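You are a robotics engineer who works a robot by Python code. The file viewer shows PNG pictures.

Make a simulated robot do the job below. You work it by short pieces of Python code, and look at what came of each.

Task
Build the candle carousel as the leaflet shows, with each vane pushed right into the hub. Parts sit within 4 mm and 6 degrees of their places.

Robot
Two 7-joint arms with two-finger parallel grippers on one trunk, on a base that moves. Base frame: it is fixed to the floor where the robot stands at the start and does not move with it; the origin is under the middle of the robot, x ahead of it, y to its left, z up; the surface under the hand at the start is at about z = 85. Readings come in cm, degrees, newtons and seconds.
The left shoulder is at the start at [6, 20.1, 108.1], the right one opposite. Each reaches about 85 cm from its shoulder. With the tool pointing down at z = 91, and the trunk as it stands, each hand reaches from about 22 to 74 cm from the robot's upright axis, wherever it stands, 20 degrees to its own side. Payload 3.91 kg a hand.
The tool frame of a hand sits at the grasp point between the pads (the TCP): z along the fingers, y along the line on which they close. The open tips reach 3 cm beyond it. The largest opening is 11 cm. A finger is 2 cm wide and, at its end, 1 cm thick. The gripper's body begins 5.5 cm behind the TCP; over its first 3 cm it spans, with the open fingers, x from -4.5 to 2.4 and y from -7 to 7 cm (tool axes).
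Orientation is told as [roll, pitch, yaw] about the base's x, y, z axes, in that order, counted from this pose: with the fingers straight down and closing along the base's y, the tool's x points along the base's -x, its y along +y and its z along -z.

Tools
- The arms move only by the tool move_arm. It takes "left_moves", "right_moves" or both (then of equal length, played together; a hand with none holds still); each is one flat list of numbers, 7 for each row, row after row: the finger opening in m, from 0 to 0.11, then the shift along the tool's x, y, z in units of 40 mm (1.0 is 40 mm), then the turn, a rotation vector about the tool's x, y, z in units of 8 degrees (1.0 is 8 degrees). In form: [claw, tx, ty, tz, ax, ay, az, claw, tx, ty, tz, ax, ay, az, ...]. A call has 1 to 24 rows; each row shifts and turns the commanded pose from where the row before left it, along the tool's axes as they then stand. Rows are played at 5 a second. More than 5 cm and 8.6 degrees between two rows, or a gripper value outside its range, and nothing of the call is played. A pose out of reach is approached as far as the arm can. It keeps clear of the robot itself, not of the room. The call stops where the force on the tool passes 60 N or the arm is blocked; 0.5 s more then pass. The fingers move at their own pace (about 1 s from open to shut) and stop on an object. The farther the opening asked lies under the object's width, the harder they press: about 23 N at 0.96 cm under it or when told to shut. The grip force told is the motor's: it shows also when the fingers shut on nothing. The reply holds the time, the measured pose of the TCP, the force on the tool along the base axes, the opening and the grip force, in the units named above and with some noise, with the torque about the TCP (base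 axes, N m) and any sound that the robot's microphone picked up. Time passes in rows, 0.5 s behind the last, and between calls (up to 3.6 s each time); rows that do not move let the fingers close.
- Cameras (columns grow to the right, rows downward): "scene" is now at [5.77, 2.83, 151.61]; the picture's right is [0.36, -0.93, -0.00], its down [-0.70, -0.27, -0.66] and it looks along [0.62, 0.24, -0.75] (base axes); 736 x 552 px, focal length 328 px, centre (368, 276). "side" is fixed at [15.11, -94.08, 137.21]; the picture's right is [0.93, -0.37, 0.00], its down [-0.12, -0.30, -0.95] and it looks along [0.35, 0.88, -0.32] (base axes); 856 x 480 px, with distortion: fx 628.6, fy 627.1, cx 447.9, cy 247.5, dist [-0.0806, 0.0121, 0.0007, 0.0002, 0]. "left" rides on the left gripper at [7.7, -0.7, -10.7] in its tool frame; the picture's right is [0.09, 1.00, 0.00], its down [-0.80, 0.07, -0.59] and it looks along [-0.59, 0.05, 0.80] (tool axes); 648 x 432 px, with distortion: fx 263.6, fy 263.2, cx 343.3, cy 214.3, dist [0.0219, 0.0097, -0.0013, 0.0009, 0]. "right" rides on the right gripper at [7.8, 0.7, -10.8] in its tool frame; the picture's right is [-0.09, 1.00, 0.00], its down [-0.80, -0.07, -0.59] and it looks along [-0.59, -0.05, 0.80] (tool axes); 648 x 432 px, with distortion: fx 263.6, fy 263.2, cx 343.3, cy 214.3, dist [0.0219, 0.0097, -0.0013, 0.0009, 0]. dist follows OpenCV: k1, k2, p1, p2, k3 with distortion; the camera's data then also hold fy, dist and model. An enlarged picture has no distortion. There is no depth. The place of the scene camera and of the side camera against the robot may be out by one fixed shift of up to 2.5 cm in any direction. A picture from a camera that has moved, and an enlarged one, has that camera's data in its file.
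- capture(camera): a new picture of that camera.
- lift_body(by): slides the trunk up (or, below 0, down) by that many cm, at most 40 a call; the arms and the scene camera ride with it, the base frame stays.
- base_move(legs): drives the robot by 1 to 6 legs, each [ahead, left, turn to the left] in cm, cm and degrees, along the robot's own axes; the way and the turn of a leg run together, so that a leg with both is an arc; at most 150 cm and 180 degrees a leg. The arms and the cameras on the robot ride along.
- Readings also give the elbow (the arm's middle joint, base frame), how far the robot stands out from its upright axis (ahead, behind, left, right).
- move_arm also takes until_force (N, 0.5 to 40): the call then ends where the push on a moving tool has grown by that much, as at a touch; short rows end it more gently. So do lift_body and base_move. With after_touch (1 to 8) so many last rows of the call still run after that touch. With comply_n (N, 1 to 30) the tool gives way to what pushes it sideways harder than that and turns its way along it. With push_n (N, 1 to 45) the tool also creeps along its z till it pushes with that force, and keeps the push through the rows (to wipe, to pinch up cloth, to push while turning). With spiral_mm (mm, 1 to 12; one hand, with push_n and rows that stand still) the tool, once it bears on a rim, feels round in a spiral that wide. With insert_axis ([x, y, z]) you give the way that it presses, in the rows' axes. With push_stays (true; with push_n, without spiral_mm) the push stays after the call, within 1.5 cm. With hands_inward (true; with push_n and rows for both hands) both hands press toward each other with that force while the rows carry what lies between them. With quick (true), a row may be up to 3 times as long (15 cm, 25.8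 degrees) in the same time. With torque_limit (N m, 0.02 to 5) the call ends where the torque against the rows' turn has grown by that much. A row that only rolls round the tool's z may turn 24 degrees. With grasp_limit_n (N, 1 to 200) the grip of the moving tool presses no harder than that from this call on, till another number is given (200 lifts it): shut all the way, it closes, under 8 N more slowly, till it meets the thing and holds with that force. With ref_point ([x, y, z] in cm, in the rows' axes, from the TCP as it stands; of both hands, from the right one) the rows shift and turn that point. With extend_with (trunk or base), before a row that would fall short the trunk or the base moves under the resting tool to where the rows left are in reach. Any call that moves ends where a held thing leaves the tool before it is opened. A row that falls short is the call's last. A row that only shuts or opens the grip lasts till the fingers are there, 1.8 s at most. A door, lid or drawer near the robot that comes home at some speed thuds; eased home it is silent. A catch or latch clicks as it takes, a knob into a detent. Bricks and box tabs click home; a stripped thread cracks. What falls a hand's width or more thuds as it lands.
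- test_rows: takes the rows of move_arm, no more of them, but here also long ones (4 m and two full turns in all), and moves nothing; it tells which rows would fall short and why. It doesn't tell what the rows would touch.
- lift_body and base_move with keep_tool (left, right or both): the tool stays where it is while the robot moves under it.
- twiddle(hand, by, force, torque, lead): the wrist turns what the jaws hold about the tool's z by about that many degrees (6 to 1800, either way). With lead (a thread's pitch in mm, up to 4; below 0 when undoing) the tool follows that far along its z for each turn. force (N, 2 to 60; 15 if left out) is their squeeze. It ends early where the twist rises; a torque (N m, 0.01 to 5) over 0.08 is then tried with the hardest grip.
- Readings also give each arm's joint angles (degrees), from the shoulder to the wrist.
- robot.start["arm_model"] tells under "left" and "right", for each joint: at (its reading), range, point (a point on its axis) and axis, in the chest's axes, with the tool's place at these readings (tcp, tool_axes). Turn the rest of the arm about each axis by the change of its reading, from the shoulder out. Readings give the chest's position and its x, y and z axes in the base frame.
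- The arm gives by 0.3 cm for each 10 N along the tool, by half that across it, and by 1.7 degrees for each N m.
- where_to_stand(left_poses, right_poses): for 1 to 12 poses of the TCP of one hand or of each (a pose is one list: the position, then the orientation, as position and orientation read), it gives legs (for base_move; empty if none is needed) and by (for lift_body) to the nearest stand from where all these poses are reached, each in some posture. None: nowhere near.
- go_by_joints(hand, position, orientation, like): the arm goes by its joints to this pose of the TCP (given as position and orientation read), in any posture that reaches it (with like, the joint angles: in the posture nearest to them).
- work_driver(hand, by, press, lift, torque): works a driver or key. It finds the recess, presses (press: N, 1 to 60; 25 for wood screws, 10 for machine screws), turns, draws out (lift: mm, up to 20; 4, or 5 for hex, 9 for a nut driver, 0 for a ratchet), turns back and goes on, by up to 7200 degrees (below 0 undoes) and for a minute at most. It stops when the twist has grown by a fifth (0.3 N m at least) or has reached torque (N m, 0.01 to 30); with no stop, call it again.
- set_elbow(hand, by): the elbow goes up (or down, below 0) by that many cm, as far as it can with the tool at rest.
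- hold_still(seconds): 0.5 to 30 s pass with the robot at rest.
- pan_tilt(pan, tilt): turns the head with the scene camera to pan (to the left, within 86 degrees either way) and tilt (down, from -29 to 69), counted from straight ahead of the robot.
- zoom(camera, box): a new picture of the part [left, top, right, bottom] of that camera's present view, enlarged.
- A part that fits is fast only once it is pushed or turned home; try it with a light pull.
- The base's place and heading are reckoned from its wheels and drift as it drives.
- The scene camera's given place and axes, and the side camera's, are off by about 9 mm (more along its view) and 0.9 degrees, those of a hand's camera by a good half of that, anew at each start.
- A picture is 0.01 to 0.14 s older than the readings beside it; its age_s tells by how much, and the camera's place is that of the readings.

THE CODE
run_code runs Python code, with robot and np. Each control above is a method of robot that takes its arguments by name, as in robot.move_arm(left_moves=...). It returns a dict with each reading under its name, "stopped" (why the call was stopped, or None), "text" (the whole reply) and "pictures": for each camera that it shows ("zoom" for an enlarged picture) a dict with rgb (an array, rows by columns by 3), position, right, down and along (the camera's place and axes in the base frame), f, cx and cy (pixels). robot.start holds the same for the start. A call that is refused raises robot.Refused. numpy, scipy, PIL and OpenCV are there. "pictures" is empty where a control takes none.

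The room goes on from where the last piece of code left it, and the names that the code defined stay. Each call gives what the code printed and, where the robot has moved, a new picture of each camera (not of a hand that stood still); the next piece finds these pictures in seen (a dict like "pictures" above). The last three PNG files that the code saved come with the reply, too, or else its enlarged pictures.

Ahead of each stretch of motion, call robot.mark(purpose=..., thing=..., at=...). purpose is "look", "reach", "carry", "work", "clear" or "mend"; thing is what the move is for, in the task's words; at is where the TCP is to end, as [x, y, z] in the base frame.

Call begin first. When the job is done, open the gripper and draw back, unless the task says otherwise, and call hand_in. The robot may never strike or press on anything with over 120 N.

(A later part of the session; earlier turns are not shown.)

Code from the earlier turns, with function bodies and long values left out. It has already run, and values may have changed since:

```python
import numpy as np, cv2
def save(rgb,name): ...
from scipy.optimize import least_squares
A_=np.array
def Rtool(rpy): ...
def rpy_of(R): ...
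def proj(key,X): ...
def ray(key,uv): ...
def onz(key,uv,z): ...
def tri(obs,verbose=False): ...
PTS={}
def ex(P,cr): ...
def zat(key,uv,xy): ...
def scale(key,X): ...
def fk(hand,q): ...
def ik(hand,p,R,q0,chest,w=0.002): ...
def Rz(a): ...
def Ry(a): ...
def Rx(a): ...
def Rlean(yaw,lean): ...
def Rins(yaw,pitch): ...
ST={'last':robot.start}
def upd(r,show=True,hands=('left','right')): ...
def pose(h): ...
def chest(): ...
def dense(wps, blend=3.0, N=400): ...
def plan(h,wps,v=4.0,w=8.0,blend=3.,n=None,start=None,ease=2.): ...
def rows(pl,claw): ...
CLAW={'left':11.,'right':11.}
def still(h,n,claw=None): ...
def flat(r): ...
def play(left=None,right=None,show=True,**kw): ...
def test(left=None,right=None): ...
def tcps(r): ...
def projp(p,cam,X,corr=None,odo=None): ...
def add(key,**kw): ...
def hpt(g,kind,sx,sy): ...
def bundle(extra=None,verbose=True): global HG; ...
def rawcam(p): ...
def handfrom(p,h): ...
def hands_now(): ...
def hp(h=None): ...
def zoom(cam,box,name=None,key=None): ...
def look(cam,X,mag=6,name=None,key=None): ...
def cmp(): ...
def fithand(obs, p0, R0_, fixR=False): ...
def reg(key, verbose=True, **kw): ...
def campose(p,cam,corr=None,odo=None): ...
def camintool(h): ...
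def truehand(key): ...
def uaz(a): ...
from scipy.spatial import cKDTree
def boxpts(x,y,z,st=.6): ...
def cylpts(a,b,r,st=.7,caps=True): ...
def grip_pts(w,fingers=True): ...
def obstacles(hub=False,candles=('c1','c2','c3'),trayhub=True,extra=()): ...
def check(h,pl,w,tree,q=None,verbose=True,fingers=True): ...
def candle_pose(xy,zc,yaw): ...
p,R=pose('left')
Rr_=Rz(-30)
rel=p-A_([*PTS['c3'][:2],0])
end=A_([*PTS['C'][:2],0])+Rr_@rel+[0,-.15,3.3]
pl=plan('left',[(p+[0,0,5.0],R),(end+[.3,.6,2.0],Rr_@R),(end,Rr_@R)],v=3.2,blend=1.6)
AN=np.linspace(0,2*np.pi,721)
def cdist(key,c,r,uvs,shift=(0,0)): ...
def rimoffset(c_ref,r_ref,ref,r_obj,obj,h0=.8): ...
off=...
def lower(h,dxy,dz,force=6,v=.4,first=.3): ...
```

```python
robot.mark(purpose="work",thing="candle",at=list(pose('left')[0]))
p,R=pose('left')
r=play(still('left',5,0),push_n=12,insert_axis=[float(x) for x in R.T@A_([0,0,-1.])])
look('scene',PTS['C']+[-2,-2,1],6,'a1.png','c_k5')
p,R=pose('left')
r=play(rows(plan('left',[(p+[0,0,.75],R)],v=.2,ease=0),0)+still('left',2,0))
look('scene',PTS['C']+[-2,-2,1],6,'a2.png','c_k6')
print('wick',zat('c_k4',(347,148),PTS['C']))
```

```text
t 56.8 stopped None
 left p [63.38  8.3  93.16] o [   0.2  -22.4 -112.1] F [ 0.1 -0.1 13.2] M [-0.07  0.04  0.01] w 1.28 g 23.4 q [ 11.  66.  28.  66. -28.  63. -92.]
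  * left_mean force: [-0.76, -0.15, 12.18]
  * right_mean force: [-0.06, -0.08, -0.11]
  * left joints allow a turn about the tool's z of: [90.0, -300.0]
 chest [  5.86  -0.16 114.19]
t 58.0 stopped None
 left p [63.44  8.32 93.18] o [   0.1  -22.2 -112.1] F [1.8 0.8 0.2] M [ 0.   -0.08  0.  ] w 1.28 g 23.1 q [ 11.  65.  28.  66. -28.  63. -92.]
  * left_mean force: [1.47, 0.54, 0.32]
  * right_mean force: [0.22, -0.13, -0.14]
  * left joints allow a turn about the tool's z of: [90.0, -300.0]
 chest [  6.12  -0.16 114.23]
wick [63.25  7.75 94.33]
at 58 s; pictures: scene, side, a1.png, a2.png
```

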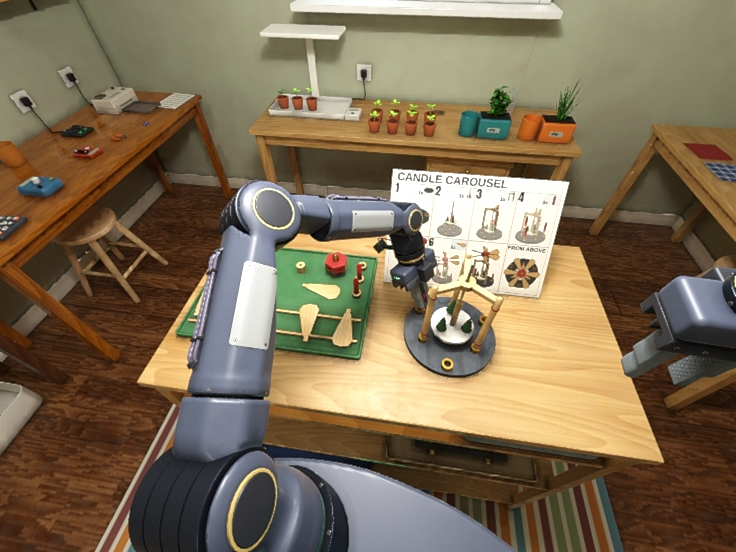

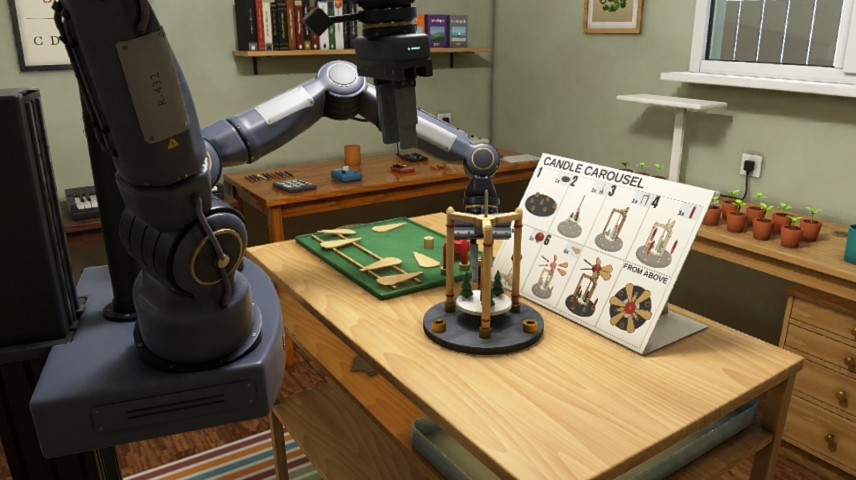

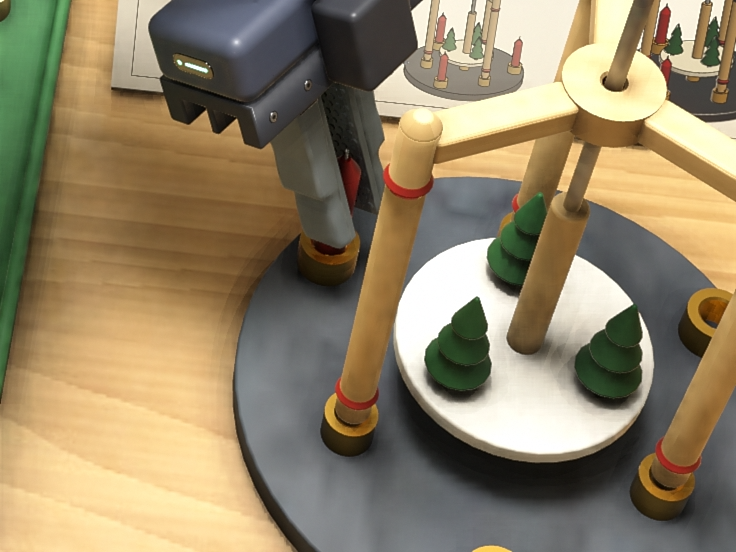

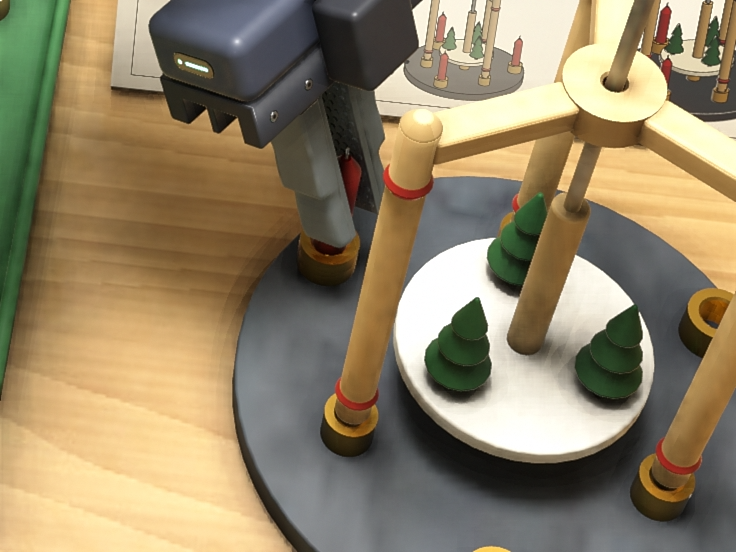

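```python
p,R=pose('left')
robot.mark(purpose="clear",thing="candle",at=list(p+[0,1,5]))
r=play(still('left',1,2.8),show=False)
gp,gR=candle_pose(PTS['c2']+[.1,.35,0],90.68,-75)
pl=plan('left',[(p+[.6,1.5,6.5],R),(gp+[0,0,7],gR),(gp,gR)],v=3.0,blend=2.0)
check('left',pl,2.8,obstacles(candles=('c1',))); check('left',pl[:5],2.8,obstacles(candles=('C',)))
robot.mark(purpose="reach",thing="candle",at=list(gp))
r=play(rows(pl,2.8)+still('left',1,2.8)); cmp()
look('left',PTS['c2']+[0,0,-3],2.2,'a1.png','l_k7')
p,R=hp('left'); print(proj('l_k7',[PTS['c2'],PTS['c1']]), 'mid',proj('l_k7',p+R@A_([-1.1,0,-1.0])))
```

```text
left hand gap [2.9 3.4 4.  5.  7.2 7.  6.3 4.2 3.  2.5 1.9 1.3 1.3] arm gap 9.9 low 89.1 ik 0.0 q [ 26.  58.  23.  65. -21.  55. -79.]
left hand gap [0.6 0.6 0.7 2.2 4. ] arm gap 9.9 low 90.3 ik 0.0 q [ 13.  57.  30.  67. -24.  68. -88.]
t 62.3 stopped None
 left p [67.51 26.93 92.29] o [ -0.3 -22.  -74.9] F [ 0.2  0.4 -0.1] M [ 0.01 -0.03  0.01] w 2.84 g 0.1 q [ 26.  60.  23.  62. -20.  56. -80.]
  * left joints allow a turn about the tool's z of: [110.0, -290.0]
 chest [  6.09  -0.12 114.23]
left cam-derived [67.71 26.85 92.15] [ -0.09 -21.8  -75.  ] minus reading [ 0.2  -0.08 -0.14]
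right cam-derived [ 38.11 -20.06 125.94] [-0.15 -4.88  9.89] minus reading [-0.06 -0.12  0.04]
[[318.06 316.52]
 [113.58 297.75]] mid [[331.26 310.15]]
at 62 s; pictures: scene, left, side, a1.png
```

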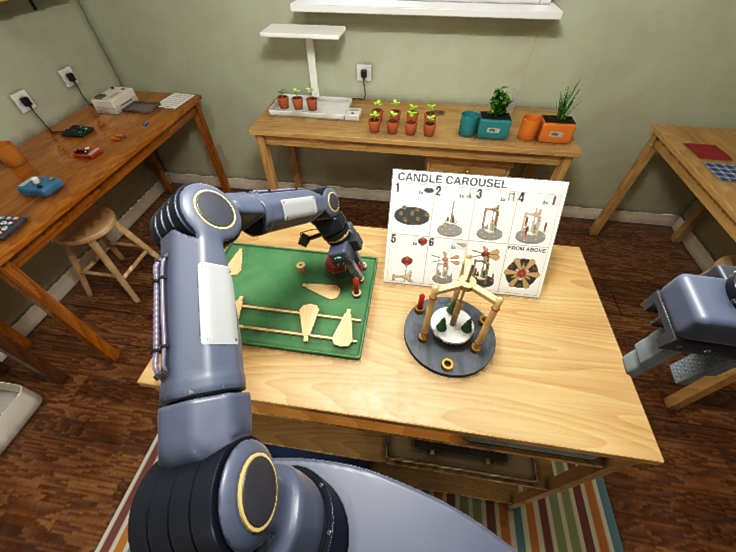

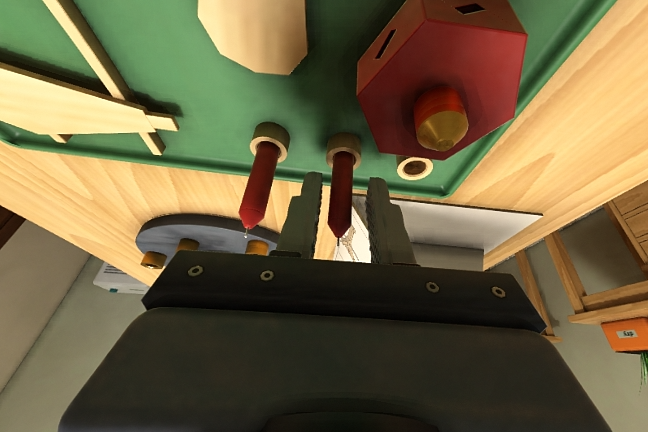

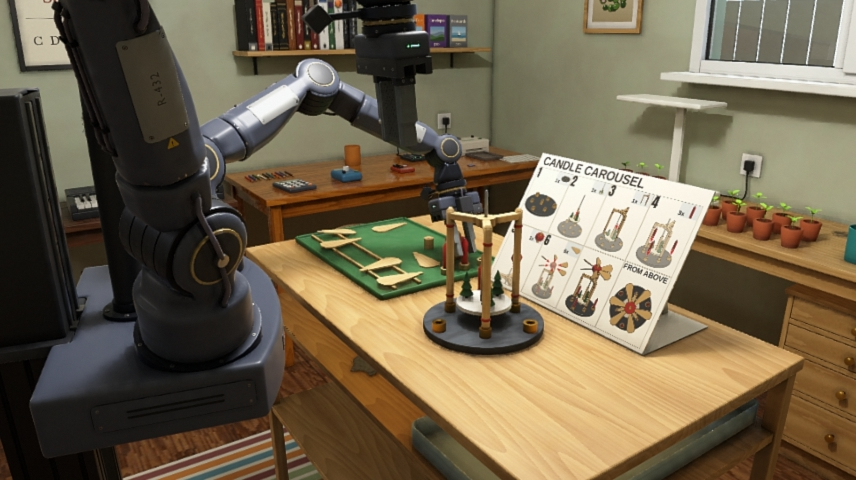

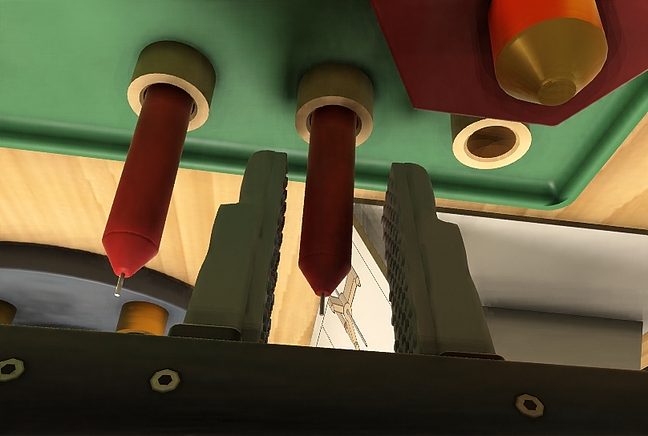

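```python
reg('l_k7',c2=(322,313),c1=(117,295),Ht=(557,92))
pt,Rt=truehand('l_k7'); g0,_=candle_pose(PTS['c2'],90.6,-75); d=g0-pt; print(d,Rt.T@d)
p,R=pose('left'); dy=(Rt.T@d)[1]
r=play([[0,0,dy/4,0,0,0,0]]+still('left',2,0))
assert 1.0<r['left_grip_width']<1.6
p,R=pose('left')
rel=(pt+Rt[:,1]*dy)-A_([*PTS['c2'][:2],0]); Rr_=Rz(82)
end=A_([*PTS['A'][:2],0])+Rr_@rel+[0,0.1,3.4]
pl=plan('left',[(p+[0,0,9.5],R),(A_([50,15,101.5]),Rz(42)@R),(end+[-2.5,3,3],Rz(76)@R),(end+[0,0,1.5],Rr_@R),(end,Rr_@R)],v=3.6,blend=2)
T=obstacles(candles=('c1','C'))
check('left',pl,1.3,T)
cand=A_([ (q+Rq@(R.T@(A_([*PTS['c2'][:2],85.85])-p))) for q,Rq in pl]); print(np.round(T.query(cand)[0]-.7,1)); test(rows(pl,0))
```

```text
l_k7 before [-6.11  3.72] rms after 0.51 [-0.15  0.04  0.1  -0.15  0.12 -0.1 ]
[-0.14 -0.23  0.  ] [-0.17 -0.19  0.07]
t 62.9 stopped None
 left p [67.5  26.94 92.07] o [ -0.4 -22.  -75. ] F [-0.9 -0.9  0.2] M [ 0.04 -0.01 -0.02] w 1.33 g 22.7 q [ 26.  60.  23.  63. -20.  56. -80.]
  * left_mean force: [-0.48, -0.36, 0.24]
  * right_mean force: [-0.45, -0.07, 0.34]
  * left joints allow a turn about the tool's z of: [110.0, -290.0]
 chest [  6.09  -0.12 114.23]
left hand gap [1.9 2.  2.7 3.8 4.9 4.8 5.2 7.2 7.3 7.1 6.1 4.8 4.4 4.7 4.4 3.5 3.5] arm gap 13.3 low 88.9 ik 0.04 q [-63.  56. -34. 109. -12.  18.  58.]
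[ 3.6  3.6  3.6  3.6  2.4  1.5  3.7  6.7 10.   9.2  7.3  5.4  4.7  5.5  4.4  3.   2.1]
16 rows; every row is in reach
at 63 s; pictures: scene, left, side
```

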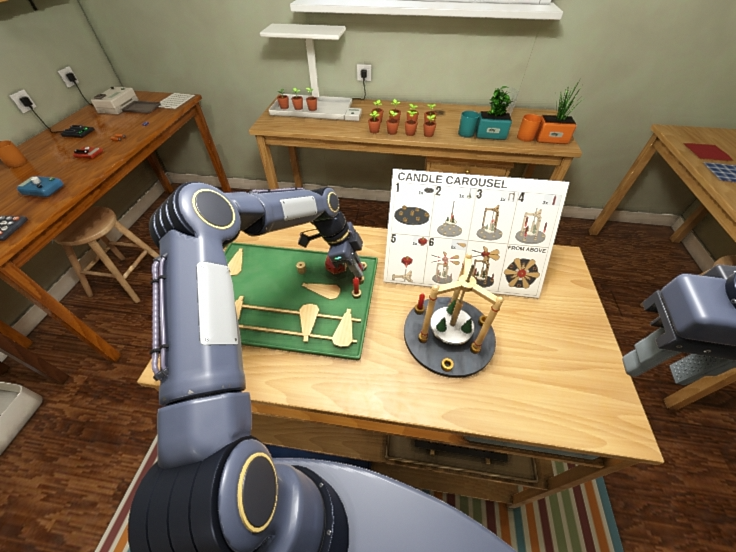

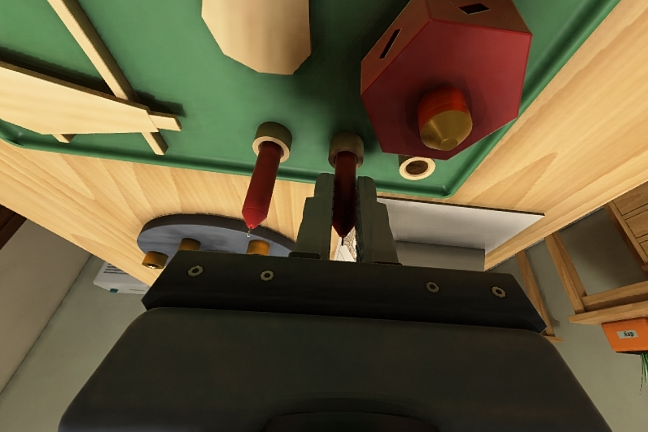

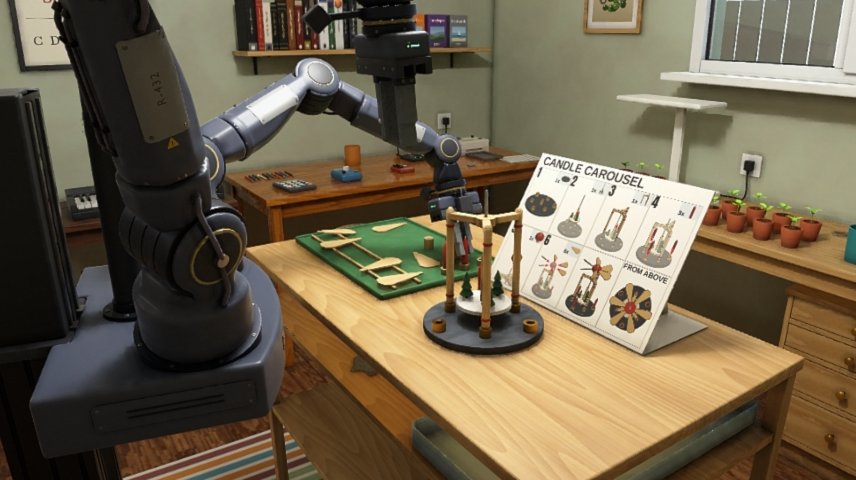

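```python
robot.mark(purpose="carry",thing="candle",at=list(end-[0,0,2.6]))
r=play(rows(pl,0)+still('left',2,0)); cmp()
look('left',PTS['A']+[0,0,1],3,'a1.png','l_k8'); look('side',PTS['A']+[1,0,2],7,'a2.png','s_k8'); look('scene',PTS['A']+[0,0,1],6,'a3.png','c_k8')
```

```text
t 67.3 stopped None
 left p [50.01 -2.05 95.83] o [ -0.3 -22.4   6.9] F [-0.8  0.6 -0.5] M [-0.03  0.02  0.04] w 1.32 g 22.8 q [-60.  55. -31. 109. -20.  18.  63.]
  * left_mean force: [-0.07, 0.04, 0.04]
  * right_mean force: [-0.23, -0.13, 0.13]
  * left joints allow a turn about the tool's z of: [270.0, -180.0]
 chest [  5.96  -0.25 114.14]
left cam-derived [50.15 -2.2  95.82] [ -0.26 -22.31   6.81] minus reading [ 0.14 -0.15 -0.01]
right cam-derived [ 38.17 -20.01 125.65] [-0.09 -4.96  9.88] minus reading [ 0.04  0.01 -0.12]
at 67 s; pictures: scene, left, side, a1.png, a2.png, a3.png
```

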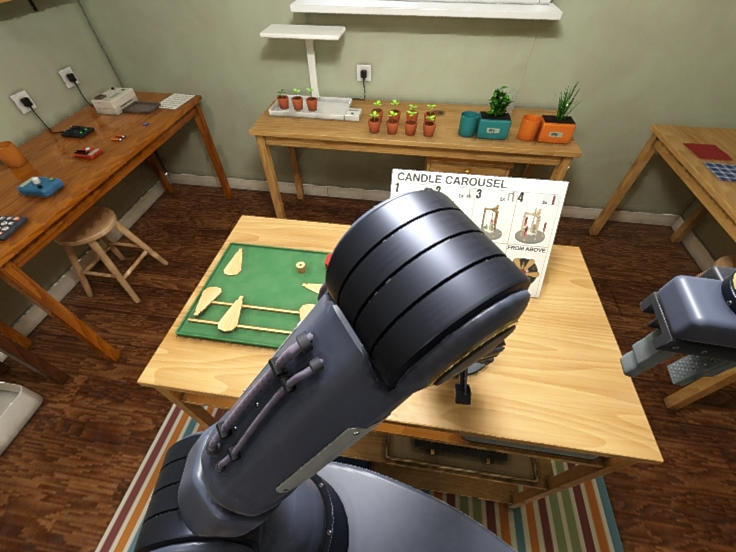

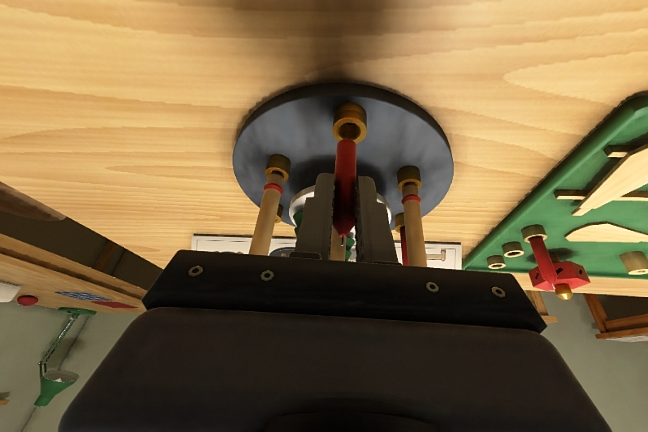

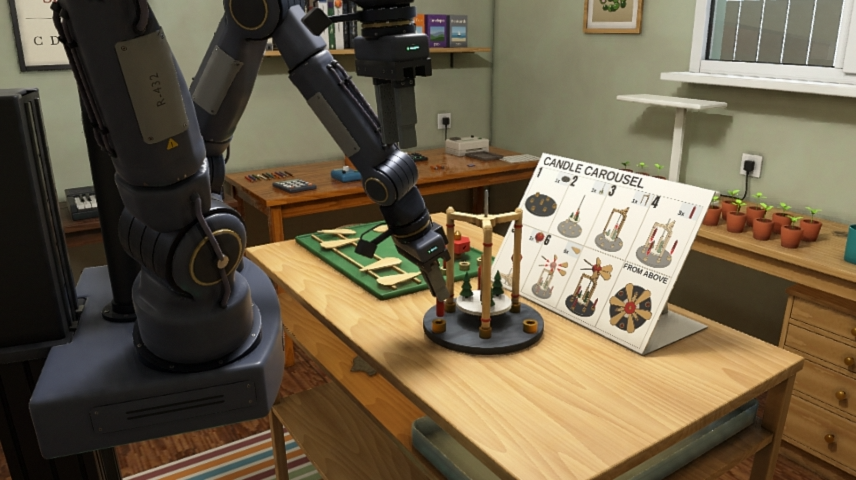

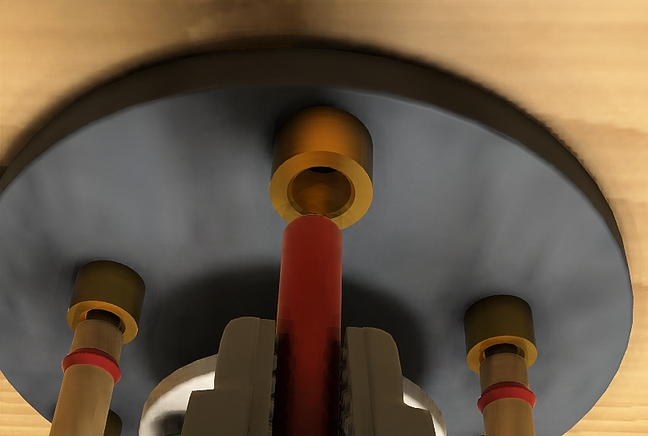

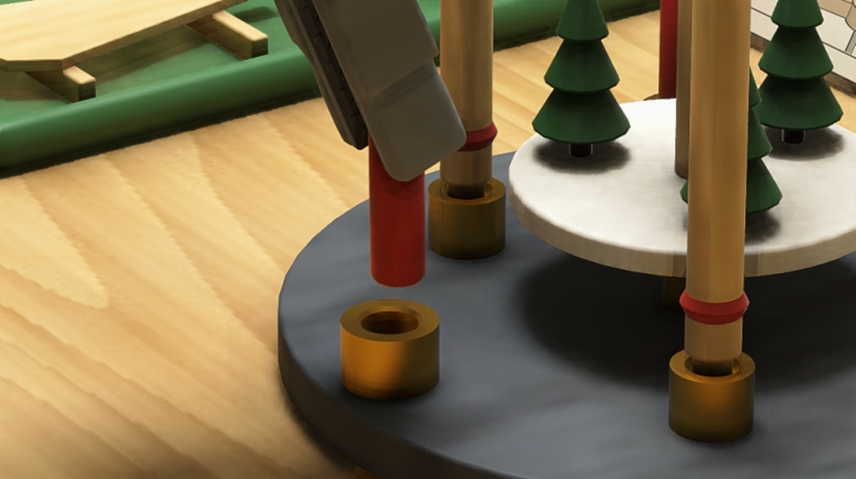

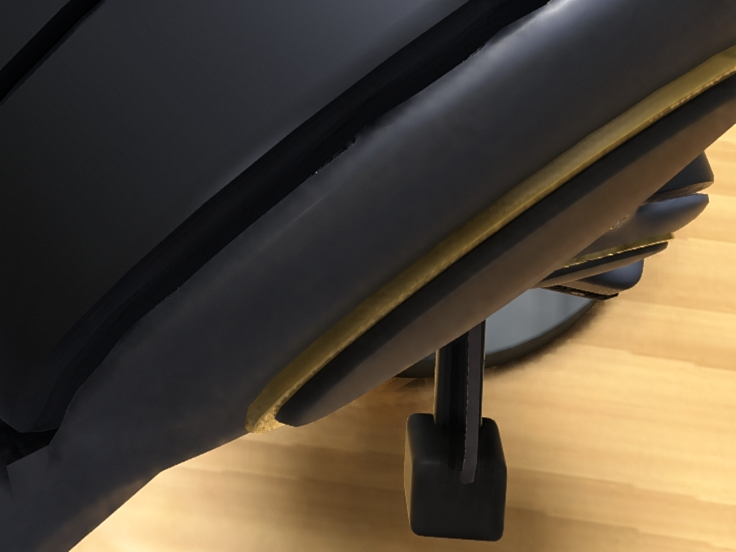

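```python
off=rimoffset(PTS['A'],1.22,{'l_k8':[(270,191),(373,194),(322,151)],'s_k8':[(340,320),(440,320),(390,299),(390,342)]},
 .67,{'l_k8':[(283,237),(342,238),(313,214)],'s_k8':[(371,275),(425,275),(398,287)]},1.2)
assert np.hypot(*off[:2])<.5
r=lower('left',-off[:2],off[2]+2.5,12,first=.5)
look('side',PTS['A']+[1,0,2],7,'a1.png','s_k9'); look('left',PTS['A']+[0,0,1],3,'a2.png','l_k9')
```

```text
l_k8 shift [-4.11  7.24] res [0.25 0.25 0.01]
s_k8 shift [-0.67  1.88] res [1.16 1.16 0.27 0.37]
offset [ 0.17 -0.13  1.27] res [ 0.71  0.7  -0.3   0.21 -0.09  0.44]
t 69.9 stopped stopped in row 11 (left hand): the force on the tool changed by as much as was asked; the commanded pose now lies on the row's line, as far along as the tool got
 left p [49.78 -1.97 92.95] o [ -0.2 -22.4   6.9] F [0.6 0.7 2.1] M [ 0.04 -0.04  0.  ] w 1.32 g 23.2 q [-60.  60. -32. 109. -19.  14.  64.]
  * left joints allow a turn about the tool's z of: [280.0, -180.0]
  * stopped in row 11 (left hand): the force on the tool changed by as much as was asked; the commanded pose now lies on the row's line, as far along as the tool got
 chest [  5.97  -0.26 114.12]
sank 2.88
at 70 s; pictures: scene, left, side, a1.png, a2.png
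```

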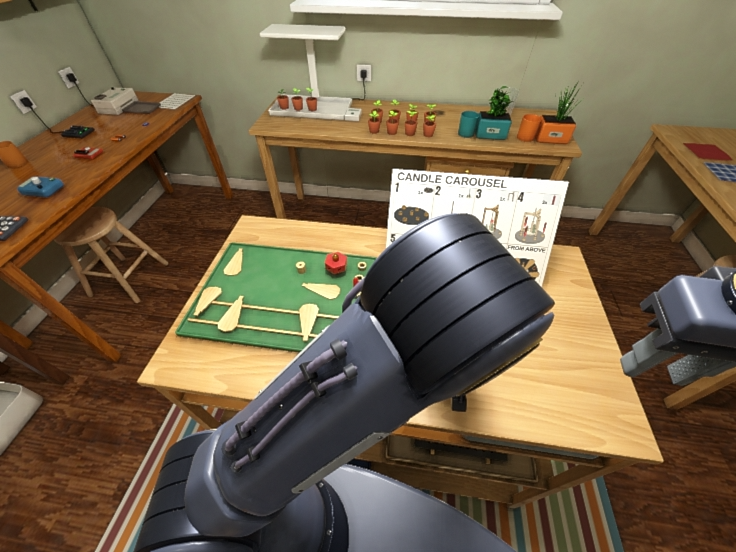

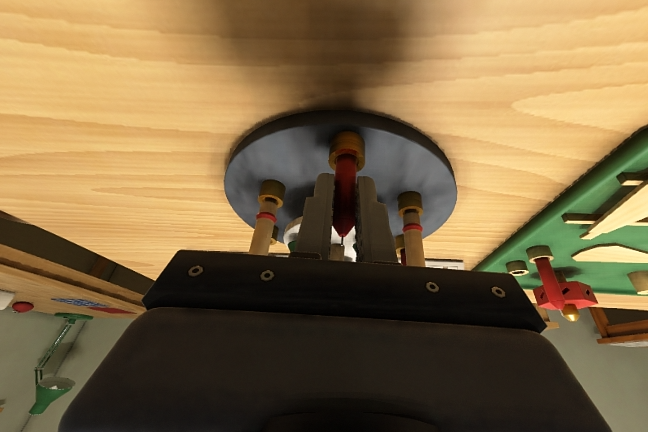

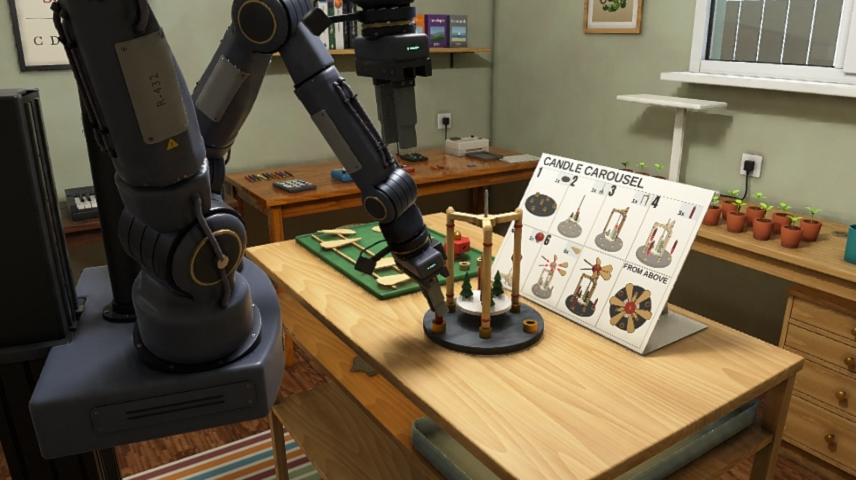

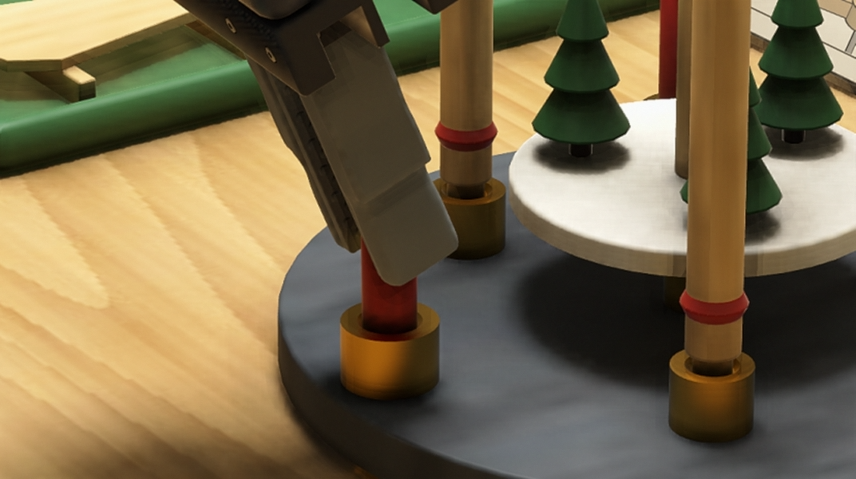

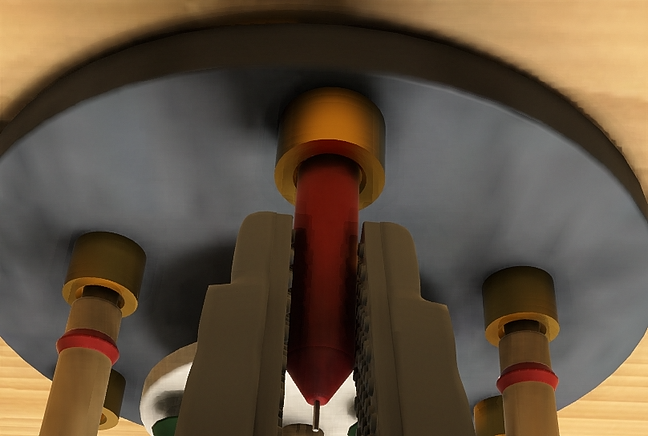

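```python
def armcloud(h,p,R,q,w):
    q,e,pts=ik(h,p,R,q,chest(),w=.01)
    return q,np.concatenate([grip_pts(w)@R.T+p,cylpts(pts[3],pts[5],5.5,1.5),cylpts(pts[1],pts[3],6.5,2.)]),e
def both(plL,plR,wl=3,wr=3):
    n=max(len(plL),len(plR)); ql=A_(ST['last']['left_joint angles'],float); qr=A_(ST['last']['right_joint angles'],float); out=[]
    for i in range(n):
        ql,a,_=armcloud('left',*plL[min(i,len(plL)-1)],ql,wl); qr,b,_=armcloud('right',*plR[min(i,len(plR)-1)],qr,wr)
        out.append(cKDTree(a).query(b)[0].min())
    print('arms gap',np.round(out,1))
p,R=pose('left')
plL=plan('left',[(p+[-2,-.2,6],R),([45,12,103],Rlean(8,18)),([52,36,105],Rlean(13,5)),([64,50,103],Rlean(13,0))],v=4.2,blend=2.5)
gp,gR=candle_pose(PTS['c1']+[0,0,0],90.6,22)
plR=plan('right',[([46,8,113],Rlean(20,18)),(gp+[-1,-1,9],gR),(gp+[0,0,3.3],gR)],v=4.0,blend=3)
plR=[plR[0]]*6+plR
check('left',plL,2.8,obstacles(candles=('c1','C'))); check('right',plR,3,obstacles(candles=('A','C'))); both(plL,plR,6,3)
Lr=rows(plL,np.interp(np.arange(len(plL)-1),[3,12],[2.8,7.4])); Rr=rows(plR,3.0); test(Lr,Rr)
```

```text
left hand gap [ 3.1  3.6  4.8  5.7  5.9  6.2  6.4  6.9  8.9 12.  13.4 13.3 14.2 15.1 14.3 13.8 14.1 14.9 15.2] arm gap 11.7 low 89.8 ik 0.01 q [ 15.  51. -27.  45.   4.  76. -18.]
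right hand gap [25.7 25.7 25.7 25.7 25.7 25.7 25.7 24.9 22.9 20.5 18.1 15.8 14.2 12.2  9.6  7.4  5.7  5.6  6.3  5.4  6.3  8.6  8.8  6.3  5.6] arm gap 10.5 low 92.3 ik 0.01 q [-43.  80.   0.  48. -30.  48.  37.]
arms gap [ 8.9  9.   9.1 10.5 12.8 15.6 18.8 21.4 22.4 22.8 23.  23.  21.7 19.  16.3 14.1 12.9 12.5 11.5 10.4 10.  10.1 10.7 11.6 12.1]
24 rows; every row is in reach
at 70 s; pictures: scene, side
```

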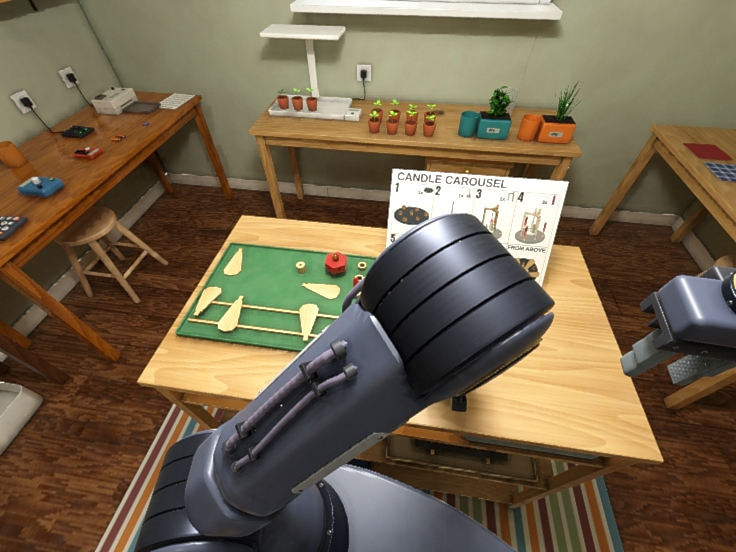

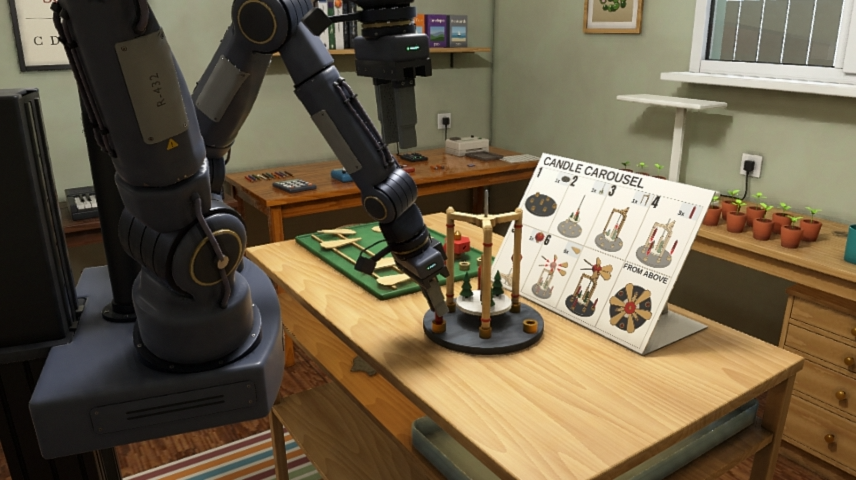

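```python
look('scene',[47,53,86.6],5.5,None,'c_v34b'); look('scene',[60,60,86.2],6,None,'c_v6'); look('scene',[61,36,86.2],6,None,'c_v5')
robot.mark(purpose="clear",thing="candle",at=list(p+[-2,0,6]))
r=play(still('left',1,2.8),show=False)
robot.mark(purpose="reach",thing="last candle",at=list(gp))
r=play(Lr,Rr); cmp()
look('right',PTS['c1']+[0,0,-3],2.2,'a1.png','r_k1')
print(proj('r_k1',[PTS['c1'],PTS['Ht']]))
look('left',[60,59,86],2.2,'a2.png','l_v6')
```

```text
t 76.6 stopped None
 left p [ 63.76  50.04 102.78] o [-0.2  0.2 13.3] F [-0.8  0.7 -0.9] M [-0.03  0.    0.  ] w 7.38 g 0.1 q [ 17.  53. -25.  43.   2.  77. -18.]
 right p [61.81 24.73 95.72] o [ -0.2 -21.7  21.9] F [ 0.6 -0.4 -1.1] M [-0.01  0.04  0.01] w 3.06 g 0.1 q [-43.  81.   0.  46. -30.  49.  37.]
  * left joints allow a turn about the tool's z of: [160.0, -200.0]
  * right joints allow a turn about the tool's z of: [150.0, -220.0]
 chest [  6.12   0.2  114.21]
left cam-derived [ 63.89  50.11 102.88] [-0.18  0.36 13.21] minus reading [0.13 0.07 0.1 ]
right cam-derived [61.97 24.59 95.84] [ -0.2  -21.72  21.93] minus reading [ 0.16 -0.14  0.12]
[[327.1  300.52]
 [486.89 402.66]]
at 77 s; pictures: scene, right, left, side, a1.png, a2.png
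```

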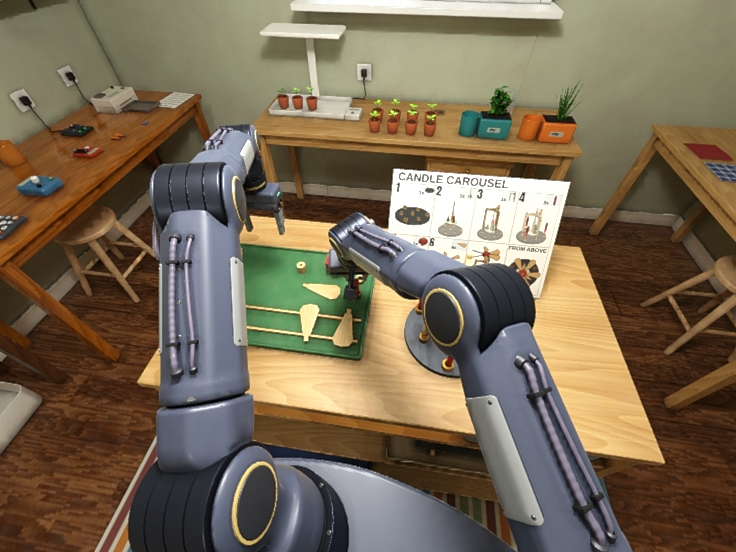

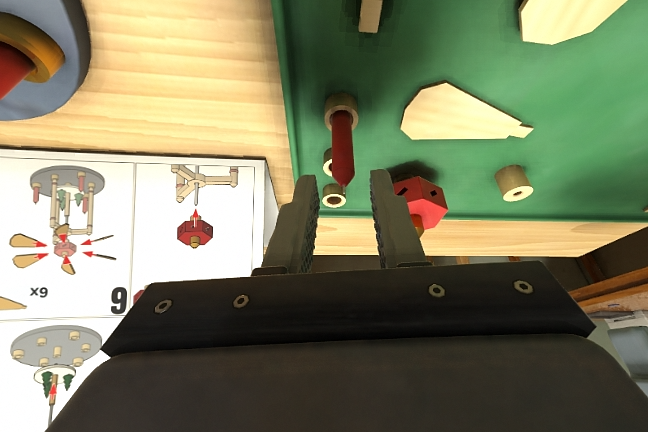

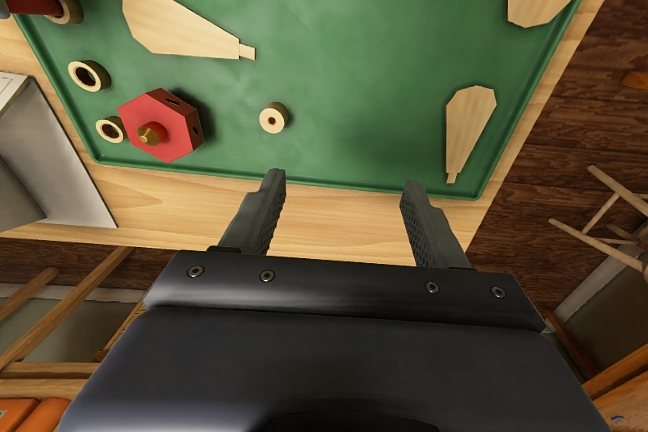

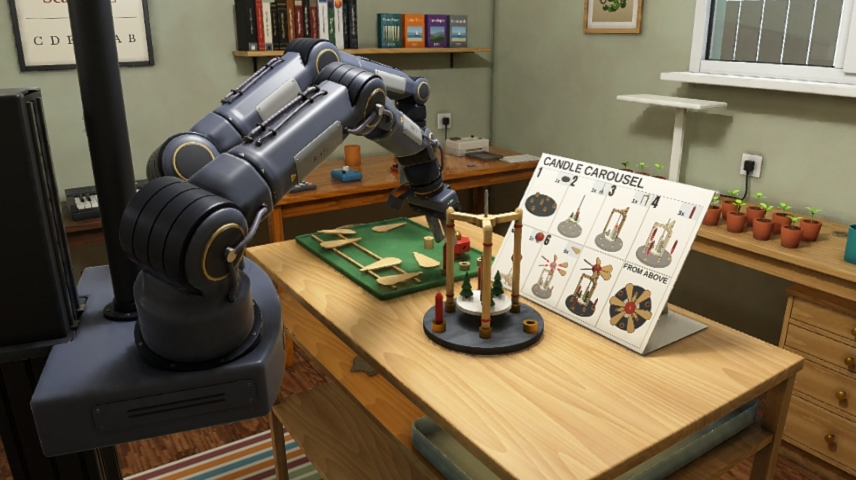

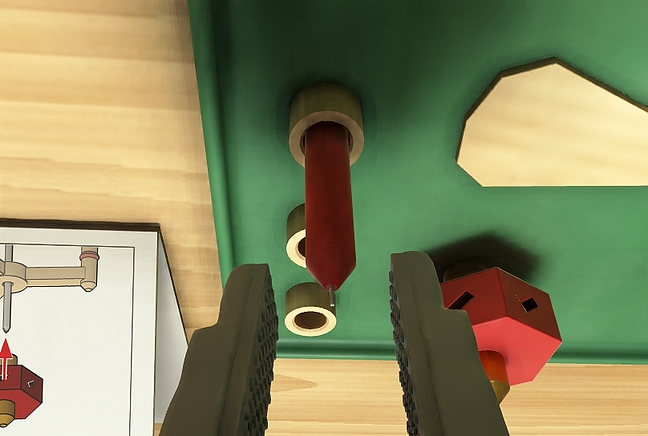

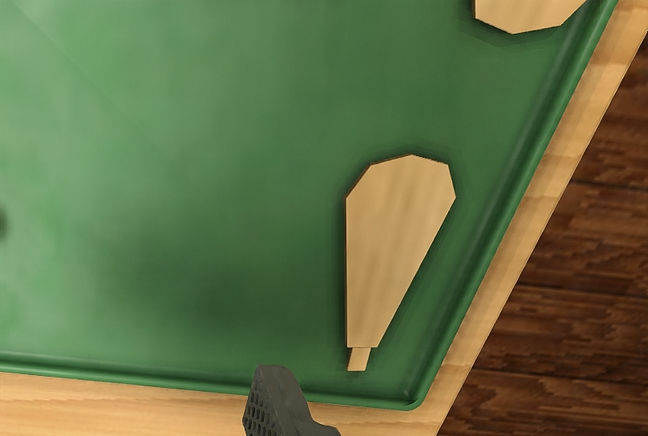

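```python
reg('r_k1',c1=(333,306),Ht=(494,406))
pt,Rt=truehand('r_k1'); g0,_=candle_pose(PTS['c1'],90.6,22); d=g0-pt; print(d,Rt.T@d)
p,R=pose('right')
r=play(right=rows(plan('right',[(p+d*[1,1,.25],R),(p+d,R)],v=1.3,blend=.5),3),show=False)
r=play(right=still('right',2,0))
assert 1.0<r['right_grip_width']<1.6
p,R=pose('right')
rel=g0-A_([*PTS['c1'][:2],0]); Rr_=Rz(102)
endE=A_([*PTS['E'][:2],0])+Rr_@rel+[0,0,3.4]
plR=plan('right',[(p+[0,0,5.5],R),([52,19,100],Rz(-12)@R),([44,7,102],Rz(-18)@R),([44,-7,102],Rz(8)@R),([53,-17,100],Rz(52)@R),(endE+[0,-3.5,3],Rz(92)@R),(endE+[0,0,1.5],Rr_@R),(endE,Rr_@R)],v=4.4,w=8.4,blend=2.5)
T=obstacles(candles=('A','C'))
check('right',plR,1.3,T)
cand=A_([ (q+Rq@(R.T@(A_([*PTS['c1'][:2],85.85])-p))) for q,Rq in plR]); print(np.round(T.query(cand)[0]-.7,1))
hubg=A_([PTS['Ht'][0]+.05,PTS['Ht'][1]+.3,91.5])
plL=plan('left',[(hubg+[-1,2,8],Rlean(13,0)),(hubg+[0,0,4.6],Rlean(13,0))],v=2.5,blend=2); plL=[plL[0]]*8+plL
check('left',plL,7.4,T); both(plL,plR,7.4,1.3); print(len(plR))
```

```text
r_k1 before [-6.5  -4.41] rms after 0.39 [-0.11 -0.17  0.22 -0.07 -0.19  0.15]
[ 0.08  0.06 -3.41] [1.17 0.04 3.2 ]
t 78.9 stopped None
 right p [62.2  24.66 92.28] o [ -0.3 -21.8  22.3] F [-0.3  1.2 -0.1] M [ 0.    0.03 -0.04] w 1.33 g 22.4 q [-42.  85.  -0.  45. -31.  46.  37.]
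  * left_mean force: [0.02, -0.05, 0.07]
  * right_mean force: [-0.22, -0.01, -0.06]
  * right joints allow a turn about the tool's z of: [150.0, -220.0]
 chest [  6.13   0.22 114.21]
right hand gap [5.2 5.3 6.7 8.6 7.7 6.1 3.9 5.2 7.9 7.4 6.3 7.  7.4 6.6 6.1 6.2 6.8 6.8 5.5 4.6 4.2 4.5 4.2 3.1 3. ] arm gap 8.9 low 89.1 ik 0.05 q [  10.   68.   34.   56.  -32.   76. -103.]
[ 6.7  6.7  6.9 10.4 11.9 11.1  9.9  8.7  9.1  6.8  4.9  5.5  6.5  7.1  7.7  7.4  7.8  7.7  6.4  5.6  5.5  5.1  4.3  2.9  1.9]
left hand gap [13.5 13.5 13.5 13.5 13.5 13.5 13.5 13.5 13.5 13.  11.5  9.6  7.5  5.8  4.7  4.1  2.9  2.5  2.6] arm gap 16.0 low 93.1 ik 0.0 q [ -0.  59. -25.  54.   1.  65.  -0.]
arms gap [12.6 12.4 11.8 10.9  9.   7.7  8.7 10.  12.2 16.3 20.6 24.5 27.1 27.9 28.1 28.2 28.4 28.5 28.5 28.4 28.2 28.  27.9 27.7 27.7]
25
at 79 s; pictures: scene, right, side
```

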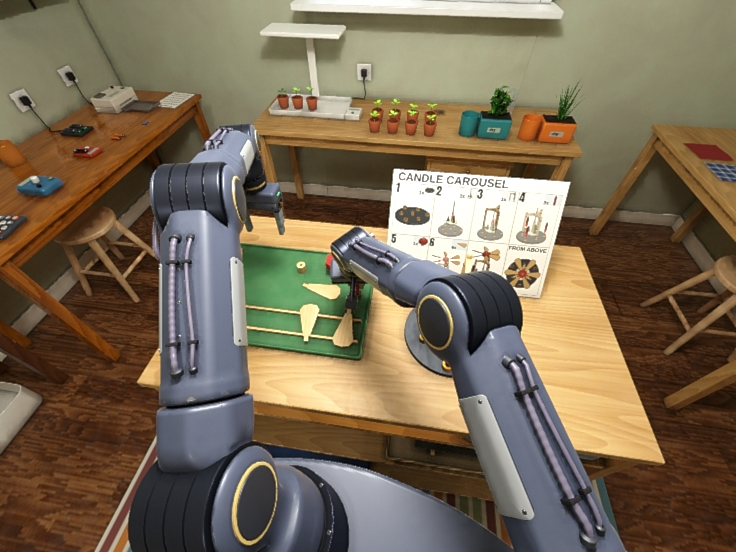

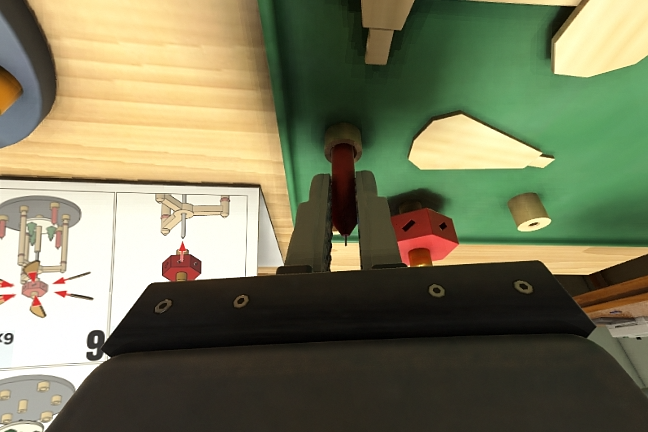

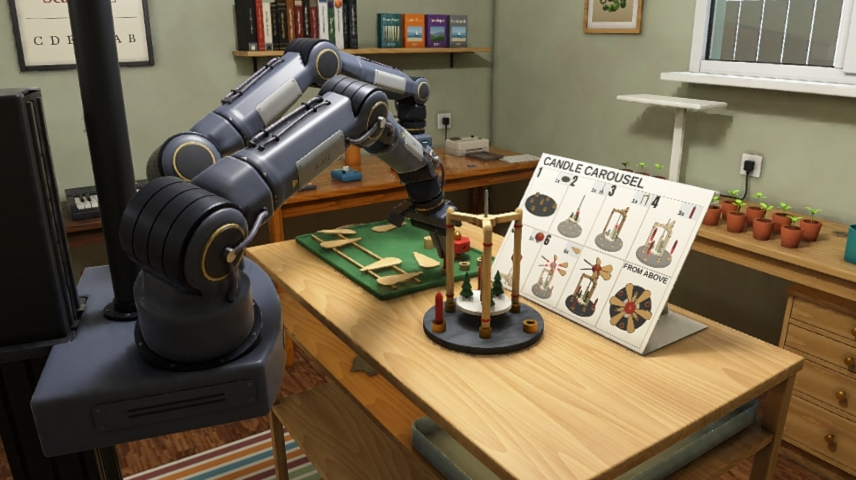

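```python
Lr=rows(plL,7.4); Rr=rows(plR,0); test(Lr,Rr)
robot.mark(purpose="carry",thing="last candle",at=list(endE-[0,0,2.6]))
r=play(Lr,Rr); r=upd(robot.hold_still(seconds=0.5),False); cmp()
look('right',PTS['E']+[0,0,1],3,'a1.png','r_k2'); look('side',PTS['E']+[-1,0,2],7,'a2.png','s_k10'); look('left',PTS['Ht']+[0,0,-2],2.2,'a3.png','l_h1')
```

```text
24 rows; every row is in reach
t 84.8 stopped None
 left p [69.1  33.54 96.19] o [-0.2  0.2 13.3] F [-0.4  0.1  0.8] M [ 0.01  0.02 -0.02] w 7.38 g 0.0 q [  2.  60. -24.  51.   1.  66.  -1.]
 right p [65.54 -8.62 95.49] o [ -0.4 -22.  124. ] F [-0.1  0.2 -0.3] M [-0.03  0.    0.04] w 1.33 g 22.9 q [  10.   69.   35.   55.  -33.   76. -101.]
  * left joints allow a turn about the tool's z of: [190.0, -190.0]
  * right joints allow a turn about the tool's z of: [300.0, -80.0]
 chest [  6.28  -0.08 114.26]
left cam-derived [69.25 33.67 96.11] [-0.05  0.33 13.17] minus reading [ 0.14  0.14 -0.1 ]
right cam-derived [65.48 -8.65 95.53] [ -0.42 -22.04 124.06] minus reading [-0.06 -0.02  0.04]
at 85 s; pictures: scene, right, left, side, a1.png, a2.png, a3.png
```

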